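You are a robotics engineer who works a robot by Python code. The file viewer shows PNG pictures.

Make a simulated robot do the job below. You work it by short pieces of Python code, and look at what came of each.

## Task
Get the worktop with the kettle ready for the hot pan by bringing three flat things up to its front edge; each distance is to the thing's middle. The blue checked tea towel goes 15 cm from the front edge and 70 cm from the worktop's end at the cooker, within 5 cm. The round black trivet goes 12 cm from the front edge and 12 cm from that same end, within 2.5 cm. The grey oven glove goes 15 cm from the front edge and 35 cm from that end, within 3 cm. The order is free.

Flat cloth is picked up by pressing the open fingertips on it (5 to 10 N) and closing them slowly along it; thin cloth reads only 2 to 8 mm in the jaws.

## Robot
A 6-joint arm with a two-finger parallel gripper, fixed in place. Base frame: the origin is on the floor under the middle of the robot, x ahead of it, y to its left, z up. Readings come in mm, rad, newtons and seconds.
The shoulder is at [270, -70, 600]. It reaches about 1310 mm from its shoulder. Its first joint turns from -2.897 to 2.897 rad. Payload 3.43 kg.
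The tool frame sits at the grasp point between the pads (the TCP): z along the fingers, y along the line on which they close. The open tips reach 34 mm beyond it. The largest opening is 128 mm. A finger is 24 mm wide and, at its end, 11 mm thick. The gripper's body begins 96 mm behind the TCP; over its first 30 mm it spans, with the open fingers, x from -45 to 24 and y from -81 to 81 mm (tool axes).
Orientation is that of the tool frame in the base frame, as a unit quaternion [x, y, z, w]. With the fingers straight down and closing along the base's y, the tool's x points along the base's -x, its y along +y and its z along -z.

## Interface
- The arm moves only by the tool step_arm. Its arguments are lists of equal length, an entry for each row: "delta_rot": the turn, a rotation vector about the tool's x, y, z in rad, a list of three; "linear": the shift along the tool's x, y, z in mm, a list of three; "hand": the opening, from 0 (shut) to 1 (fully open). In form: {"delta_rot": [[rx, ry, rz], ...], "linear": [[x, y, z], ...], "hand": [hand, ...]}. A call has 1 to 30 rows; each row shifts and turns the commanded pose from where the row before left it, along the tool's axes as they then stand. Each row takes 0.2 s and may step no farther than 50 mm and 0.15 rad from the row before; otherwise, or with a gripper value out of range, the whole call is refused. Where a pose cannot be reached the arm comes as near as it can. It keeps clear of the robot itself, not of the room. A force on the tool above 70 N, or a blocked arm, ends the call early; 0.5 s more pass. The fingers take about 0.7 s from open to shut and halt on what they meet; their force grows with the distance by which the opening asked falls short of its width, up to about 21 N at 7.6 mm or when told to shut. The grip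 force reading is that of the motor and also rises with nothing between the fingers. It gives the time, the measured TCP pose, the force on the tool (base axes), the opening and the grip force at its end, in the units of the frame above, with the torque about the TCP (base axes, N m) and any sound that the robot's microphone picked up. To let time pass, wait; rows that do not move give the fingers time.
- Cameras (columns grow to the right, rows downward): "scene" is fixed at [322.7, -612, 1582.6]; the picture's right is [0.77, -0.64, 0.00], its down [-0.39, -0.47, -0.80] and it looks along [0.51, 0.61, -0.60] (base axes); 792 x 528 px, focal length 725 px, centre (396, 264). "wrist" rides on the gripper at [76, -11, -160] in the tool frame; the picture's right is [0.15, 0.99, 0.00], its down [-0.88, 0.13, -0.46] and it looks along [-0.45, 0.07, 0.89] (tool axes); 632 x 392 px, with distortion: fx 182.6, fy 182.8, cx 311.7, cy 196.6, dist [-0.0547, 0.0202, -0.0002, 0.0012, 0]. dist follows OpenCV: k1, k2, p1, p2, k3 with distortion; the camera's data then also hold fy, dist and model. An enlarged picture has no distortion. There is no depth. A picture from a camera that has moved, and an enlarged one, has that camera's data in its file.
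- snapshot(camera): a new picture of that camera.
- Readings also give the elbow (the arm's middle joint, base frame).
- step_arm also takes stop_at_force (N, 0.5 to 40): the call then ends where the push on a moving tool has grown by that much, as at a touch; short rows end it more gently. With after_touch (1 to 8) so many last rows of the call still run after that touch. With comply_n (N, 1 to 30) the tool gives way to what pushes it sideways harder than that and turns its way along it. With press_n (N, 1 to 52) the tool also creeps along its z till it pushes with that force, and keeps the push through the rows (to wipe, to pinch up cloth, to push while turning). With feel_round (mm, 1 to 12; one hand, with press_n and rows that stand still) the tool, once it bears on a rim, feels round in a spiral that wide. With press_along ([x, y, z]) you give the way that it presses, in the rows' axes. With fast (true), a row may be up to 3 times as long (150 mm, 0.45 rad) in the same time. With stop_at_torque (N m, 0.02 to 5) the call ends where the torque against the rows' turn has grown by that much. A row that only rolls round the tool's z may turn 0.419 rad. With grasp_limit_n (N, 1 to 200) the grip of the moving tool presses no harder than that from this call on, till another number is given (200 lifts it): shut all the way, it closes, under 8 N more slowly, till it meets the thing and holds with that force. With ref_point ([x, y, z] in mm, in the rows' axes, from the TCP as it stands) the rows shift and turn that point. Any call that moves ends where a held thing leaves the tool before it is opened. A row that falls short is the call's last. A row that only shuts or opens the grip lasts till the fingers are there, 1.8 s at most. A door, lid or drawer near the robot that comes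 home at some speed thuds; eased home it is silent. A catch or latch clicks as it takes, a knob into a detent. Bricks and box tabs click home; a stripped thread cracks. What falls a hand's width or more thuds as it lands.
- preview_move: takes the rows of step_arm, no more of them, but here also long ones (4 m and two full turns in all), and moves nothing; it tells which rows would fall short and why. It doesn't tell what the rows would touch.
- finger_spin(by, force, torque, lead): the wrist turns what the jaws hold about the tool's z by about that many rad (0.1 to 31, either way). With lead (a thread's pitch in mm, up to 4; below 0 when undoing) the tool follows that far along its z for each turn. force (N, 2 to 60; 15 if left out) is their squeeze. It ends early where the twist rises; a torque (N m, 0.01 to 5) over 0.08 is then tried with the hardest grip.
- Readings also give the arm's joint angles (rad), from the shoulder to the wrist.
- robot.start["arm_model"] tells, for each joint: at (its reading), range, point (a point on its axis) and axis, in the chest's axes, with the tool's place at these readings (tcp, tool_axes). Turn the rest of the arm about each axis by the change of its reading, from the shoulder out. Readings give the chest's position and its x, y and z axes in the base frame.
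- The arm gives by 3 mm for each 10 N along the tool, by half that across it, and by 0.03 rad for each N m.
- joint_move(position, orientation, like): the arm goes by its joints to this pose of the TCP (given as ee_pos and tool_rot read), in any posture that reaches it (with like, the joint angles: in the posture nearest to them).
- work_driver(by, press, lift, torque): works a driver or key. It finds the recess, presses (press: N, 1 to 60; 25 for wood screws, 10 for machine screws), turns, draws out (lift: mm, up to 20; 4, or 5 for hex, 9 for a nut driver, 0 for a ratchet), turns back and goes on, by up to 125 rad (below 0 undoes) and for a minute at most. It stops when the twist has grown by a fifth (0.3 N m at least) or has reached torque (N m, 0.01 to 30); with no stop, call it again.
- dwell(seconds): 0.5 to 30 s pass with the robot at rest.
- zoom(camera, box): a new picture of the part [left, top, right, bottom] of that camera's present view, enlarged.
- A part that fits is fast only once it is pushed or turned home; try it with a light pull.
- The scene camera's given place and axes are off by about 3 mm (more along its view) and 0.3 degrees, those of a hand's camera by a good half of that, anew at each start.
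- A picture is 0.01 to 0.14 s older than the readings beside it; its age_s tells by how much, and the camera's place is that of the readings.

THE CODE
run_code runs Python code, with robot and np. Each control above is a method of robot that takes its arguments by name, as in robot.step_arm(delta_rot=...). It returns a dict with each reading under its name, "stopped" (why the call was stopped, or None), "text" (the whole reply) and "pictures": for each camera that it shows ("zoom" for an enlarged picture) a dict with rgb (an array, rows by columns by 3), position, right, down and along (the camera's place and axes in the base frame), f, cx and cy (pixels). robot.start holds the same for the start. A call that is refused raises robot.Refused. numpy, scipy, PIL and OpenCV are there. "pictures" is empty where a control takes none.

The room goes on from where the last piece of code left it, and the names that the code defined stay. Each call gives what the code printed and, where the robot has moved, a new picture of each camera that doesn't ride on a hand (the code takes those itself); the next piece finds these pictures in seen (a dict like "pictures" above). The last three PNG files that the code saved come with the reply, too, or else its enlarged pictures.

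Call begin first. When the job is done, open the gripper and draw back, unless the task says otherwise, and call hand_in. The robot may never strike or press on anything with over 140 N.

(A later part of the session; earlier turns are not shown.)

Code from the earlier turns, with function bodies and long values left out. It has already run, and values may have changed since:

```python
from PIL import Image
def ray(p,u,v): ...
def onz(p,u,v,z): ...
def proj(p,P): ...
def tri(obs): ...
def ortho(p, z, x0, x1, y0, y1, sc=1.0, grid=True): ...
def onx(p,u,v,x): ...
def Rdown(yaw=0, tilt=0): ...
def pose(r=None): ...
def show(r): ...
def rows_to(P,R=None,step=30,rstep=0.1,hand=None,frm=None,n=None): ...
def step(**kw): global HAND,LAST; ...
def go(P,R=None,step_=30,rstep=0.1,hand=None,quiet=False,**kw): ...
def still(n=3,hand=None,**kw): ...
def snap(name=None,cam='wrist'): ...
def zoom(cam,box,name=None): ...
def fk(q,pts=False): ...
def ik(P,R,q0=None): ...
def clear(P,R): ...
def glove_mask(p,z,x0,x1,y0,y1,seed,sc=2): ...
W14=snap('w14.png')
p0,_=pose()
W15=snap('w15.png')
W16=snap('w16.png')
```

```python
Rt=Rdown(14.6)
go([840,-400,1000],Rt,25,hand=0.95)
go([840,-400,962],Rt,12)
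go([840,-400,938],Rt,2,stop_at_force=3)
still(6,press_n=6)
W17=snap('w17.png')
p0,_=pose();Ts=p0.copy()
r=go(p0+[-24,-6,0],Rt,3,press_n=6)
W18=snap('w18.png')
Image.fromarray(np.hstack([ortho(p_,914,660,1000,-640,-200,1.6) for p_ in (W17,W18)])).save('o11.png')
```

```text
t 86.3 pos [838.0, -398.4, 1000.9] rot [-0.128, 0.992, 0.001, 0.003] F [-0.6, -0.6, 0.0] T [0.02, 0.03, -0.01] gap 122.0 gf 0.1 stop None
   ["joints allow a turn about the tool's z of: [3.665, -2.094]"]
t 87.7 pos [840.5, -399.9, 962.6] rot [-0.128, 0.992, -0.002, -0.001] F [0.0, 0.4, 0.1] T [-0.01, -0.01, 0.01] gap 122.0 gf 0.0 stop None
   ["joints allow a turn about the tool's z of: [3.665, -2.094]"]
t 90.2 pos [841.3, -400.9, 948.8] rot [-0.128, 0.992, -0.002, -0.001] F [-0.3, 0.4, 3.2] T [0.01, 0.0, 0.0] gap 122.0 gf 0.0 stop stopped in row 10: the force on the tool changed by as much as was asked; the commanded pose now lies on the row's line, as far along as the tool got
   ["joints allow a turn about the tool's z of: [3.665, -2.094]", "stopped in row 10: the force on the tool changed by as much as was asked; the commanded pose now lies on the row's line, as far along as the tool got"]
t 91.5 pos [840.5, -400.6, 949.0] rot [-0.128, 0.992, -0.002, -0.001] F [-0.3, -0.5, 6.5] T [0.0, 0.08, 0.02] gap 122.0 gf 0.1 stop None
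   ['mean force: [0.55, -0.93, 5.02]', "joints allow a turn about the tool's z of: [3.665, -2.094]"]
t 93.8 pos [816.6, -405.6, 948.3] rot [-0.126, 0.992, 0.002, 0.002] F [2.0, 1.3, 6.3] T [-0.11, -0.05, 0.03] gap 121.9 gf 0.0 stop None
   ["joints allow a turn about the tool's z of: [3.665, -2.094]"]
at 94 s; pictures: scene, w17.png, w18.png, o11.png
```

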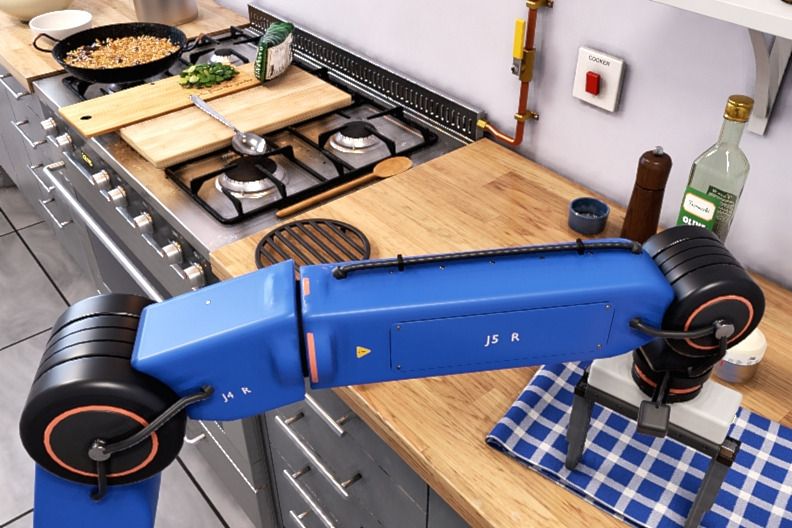

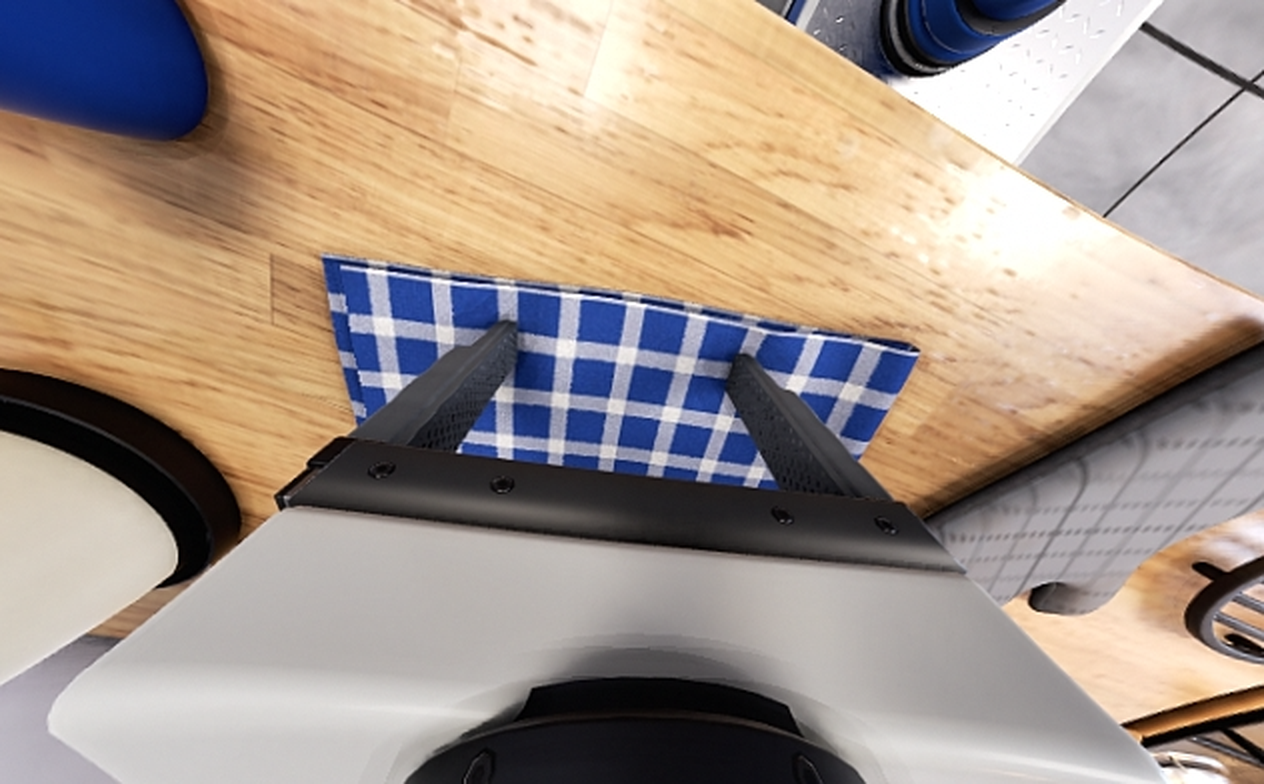

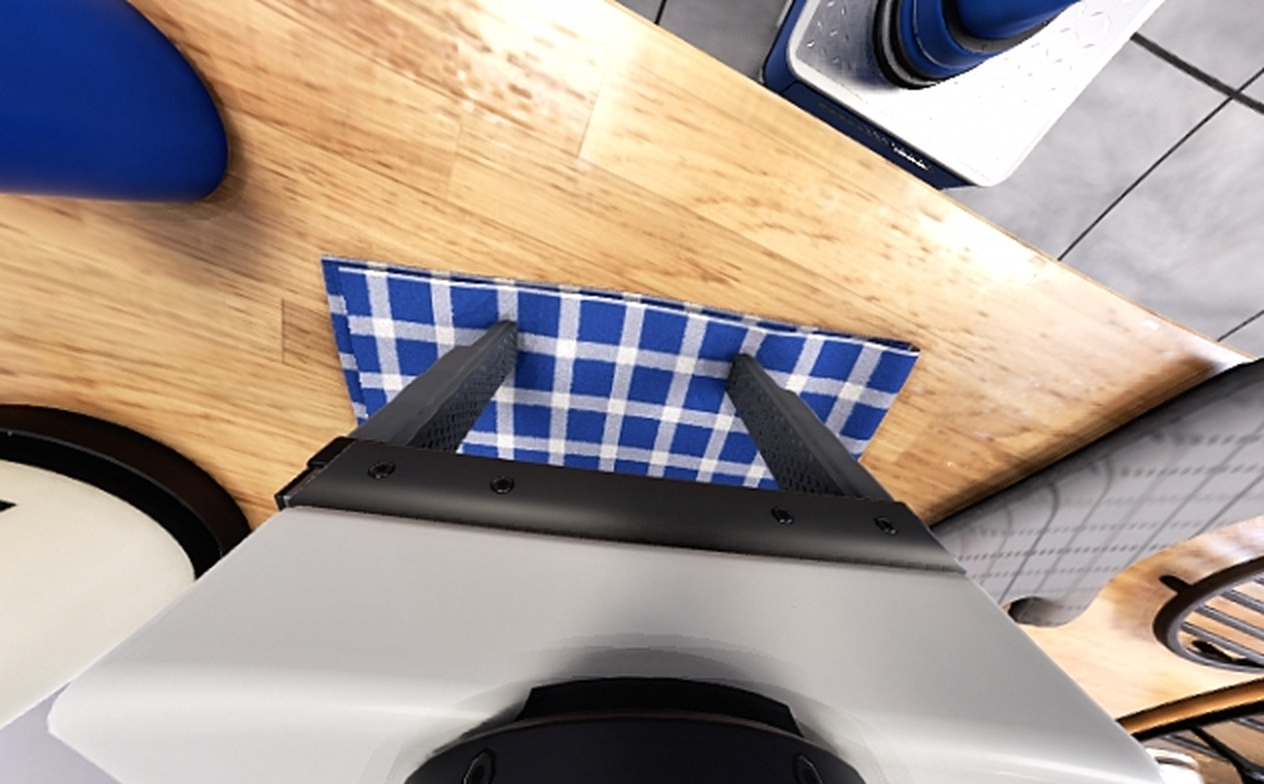

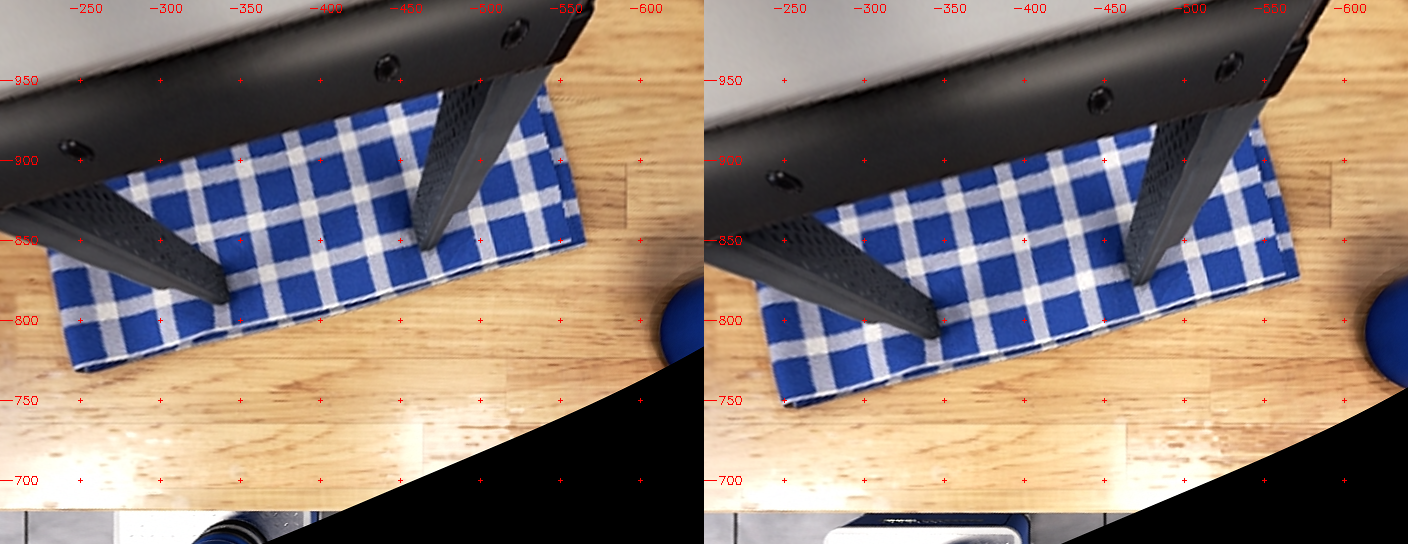

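```python
p0,_=pose()
r=go([747,-412,p0[2]],Rdown(5),3,press_n=6)
W19=snap('w19.png')
p0,_=pose()
go([p0[0],p0[1],965],None,4)
go([p0[0],p0[1],1000],None,12)
go([850,-400,1105],Rdown(0,-5),25,hand=1.0)
still(2)
W20=snap('w20.png')
Image.fromarray(ortho(W20,914,640,1160,-760,-100,2)).save('o12.png')
```

```text
t 98.9 pos [747.0, -411.8, 948.1] rot [-0.045, 0.999, 0.0, 0.001] F [1.2, -0.1, 6.9] T [-0.03, 0.03, 0.05] gap 122.0 gf 0.1 stop None
   ["joints allow a turn about the tool's z of: [3.665, -2.269]"]
t 100.3 pos [747.7, -411.8, 962.5] rot [-0.044, 0.999, 0.001, 0.0] F [-0.7, 0.0, -0.3] T [0.0, 0.03, 0.01] gap 122.0 gf 0.1 stop None
   ["joints allow a turn about the tool's z of: [3.665, -2.269]"]
t 101.6 pos [747.5, -414.2, 1001.5] rot [-0.044, 0.999, 0.001, 0.0] F [0.5, -0.3, 0.4] T [0.02, -0.01, 0.0] gap 122.0 gf 0.0 stop None
   ["joints allow a turn about the tool's z of: [3.665, -2.269]"]
t 103.2 pos [850.8, -398.2, 1103.5] rot [0.001, 0.999, -0.001, 0.041] F [0.2, -0.1, -0.6] T [0.02, -0.03, 0.02] gap 127.8 gf 0.1 stop None
   ["joints allow a turn about the tool's z of: [3.491, -2.443]"]
t 103.6 pos [850.7, -398.3, 1103.0] rot [0.001, 0.999, -0.001, 0.042] F [-0.1, 0.3, 0.5] T [0.02, 0.01, 0.0] gap 127.8 gf 0.0 stop None
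   ['mean force: [0.21, -0.13, 0.0]', "joints allow a turn about the tool's z of: [3.491, -2.443]"]
at 104 s; pictures: scene, w19.png, w20.png, o12.png
```

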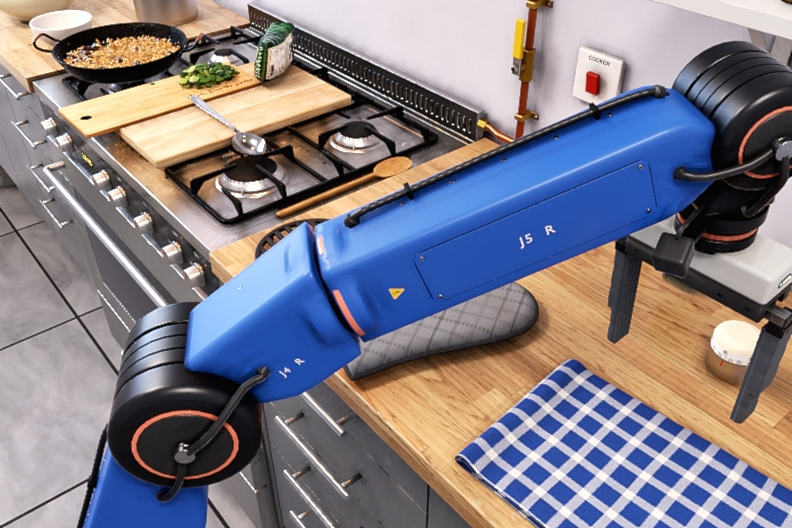

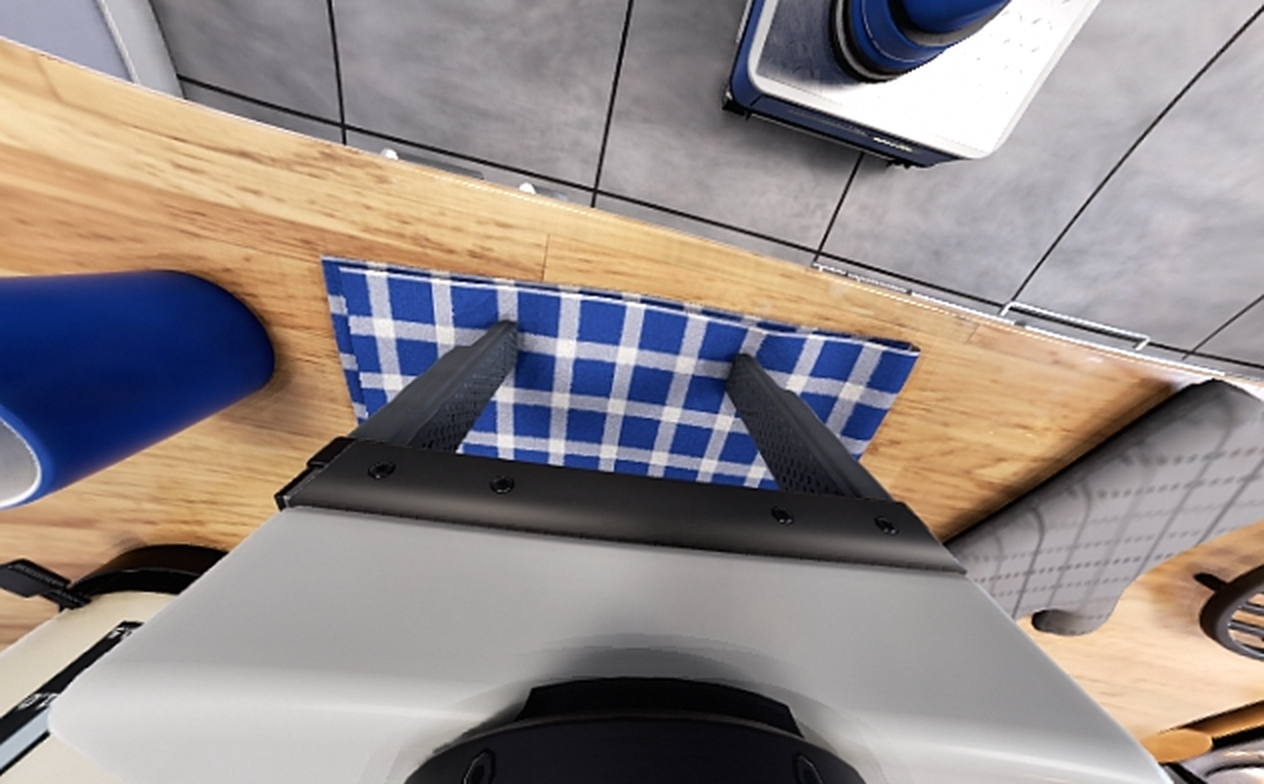

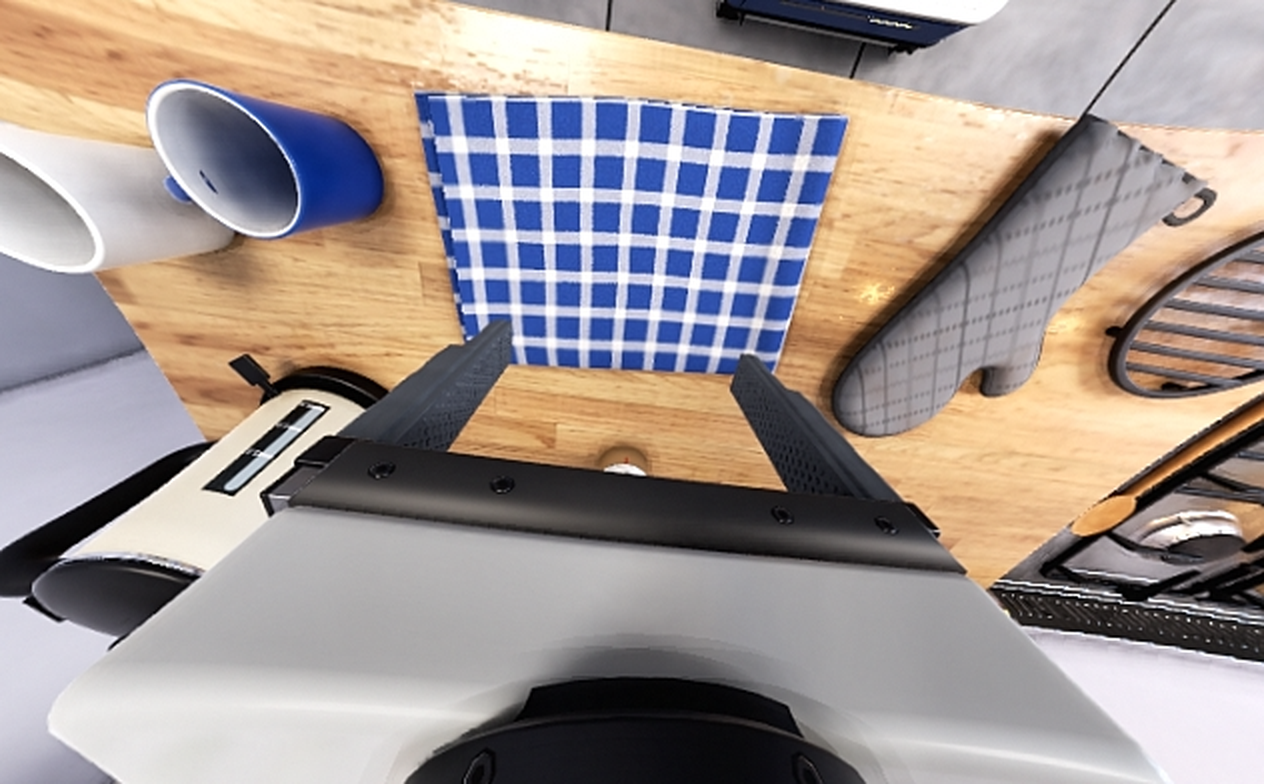

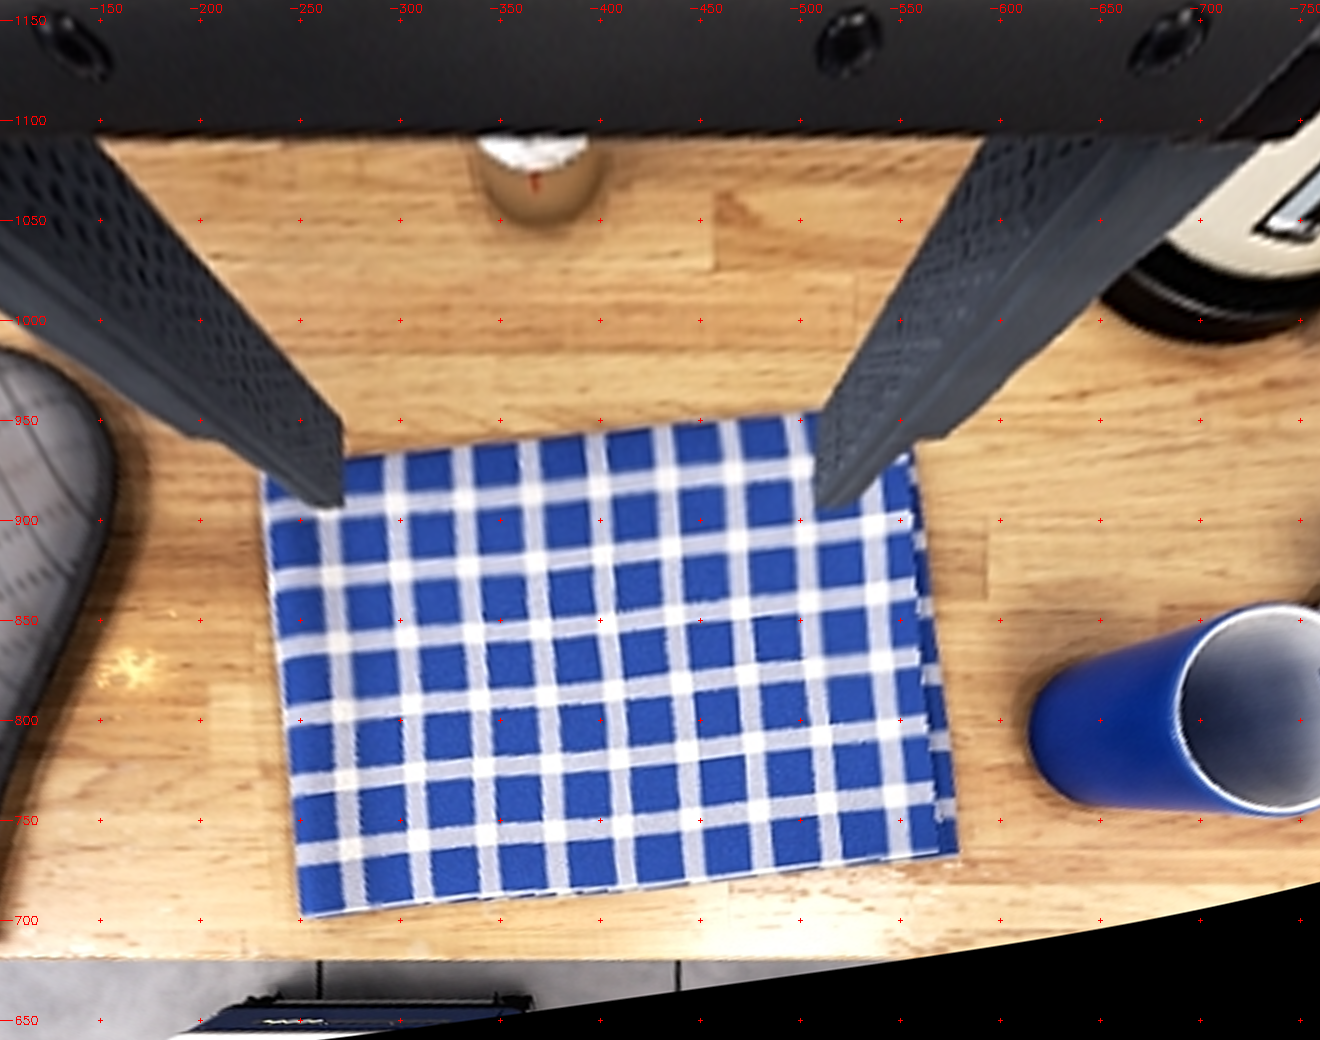

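```python
go([810,-130,1180],Rdown(0,-15),35,hand=1.0)
still(2)
W21=snap()
Image.fromarray(ortho(W21,918,640,1250,-760,360,1.3)).save('o13.png')
go([524,231,1130],Rdown(),35,hand=1.0)
r=robot.dwell(seconds=2);show(r)
```

```text
t 106.0 pos [808.4, -128.6, 1181.6] rot [-0.001, 0.991, -0.001, 0.131] F [0.0, -0.1, 0.0] T [-0.02, -0.02, -0.01] gap 127.8 gf 0.1 stop None
   ["joints allow a turn about the tool's z of: [2.967, -2.793]"]
t 106.5 pos [808.4, -128.6, 1181.6] rot [-0.001, 0.991, 0.0, 0.131] F [-0.2, 0.4, -0.8] T [-0.04, -0.01, -0.01] gap 127.8 gf 0.1 stop None
   ['mean force: [-0.21, 0.04, 0.46]', "joints allow a turn about the tool's z of: [2.967, -2.793]"]
t 110.5 pos [524.2, 230.6, 1131.5] rot [0.001, 1.0, -0.001, -0.003] F [-0.9, 0.6, -0.8] T [-0.01, -0.01, 0.0] gap 127.8 gf 0.0 stop None
   ["joints allow a turn about the tool's z of: [2.094, -3.84]"]
t 112.5 pos [523.8, 230.3, 1131.6] rot [0.001, 1.0, -0.001, -0.003] F [-0.1, 0.0, -0.3] T [-0.03, -0.02, 0.01] gap 127.8 gf 0.0 stop None
   ['mean force: [-0.05, -0.15, 0.0]']
at 113 s; pictures: scene, o13.png
```

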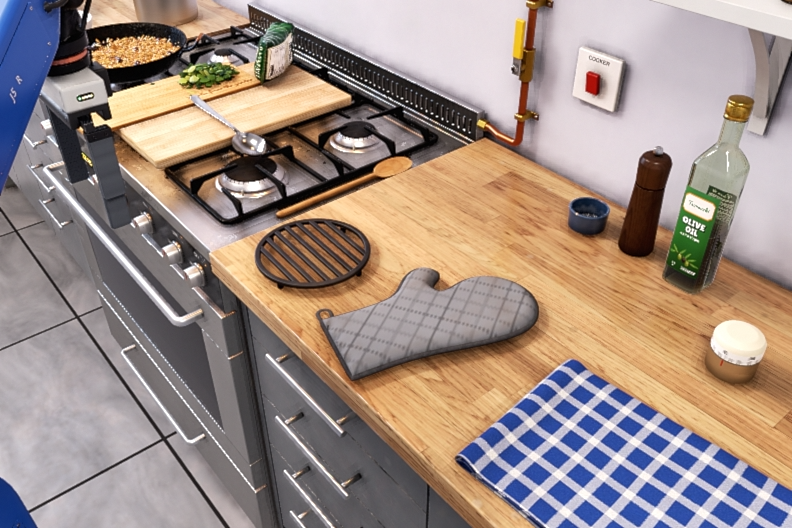

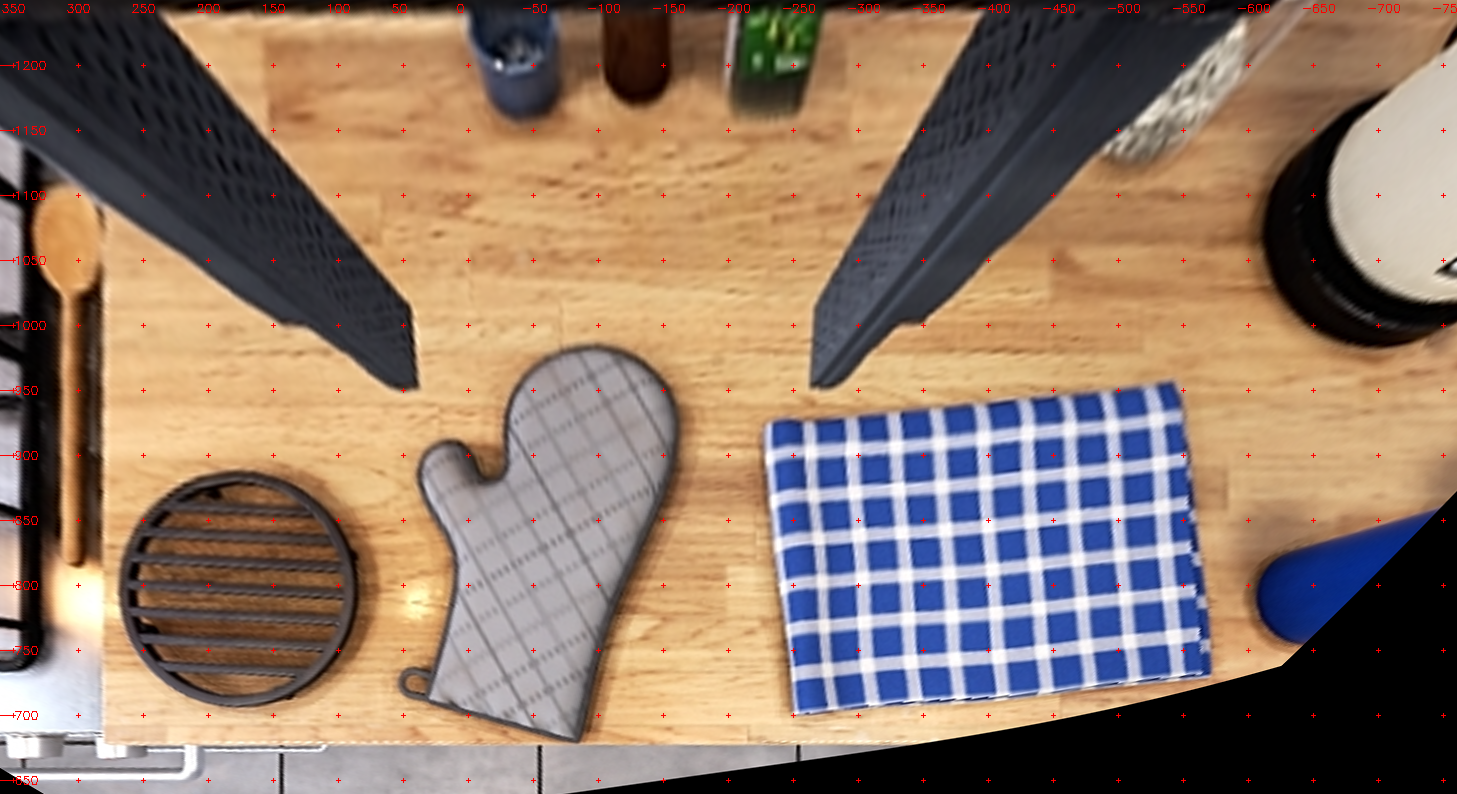

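Request:
hand_in()

```text
Handed in.
```

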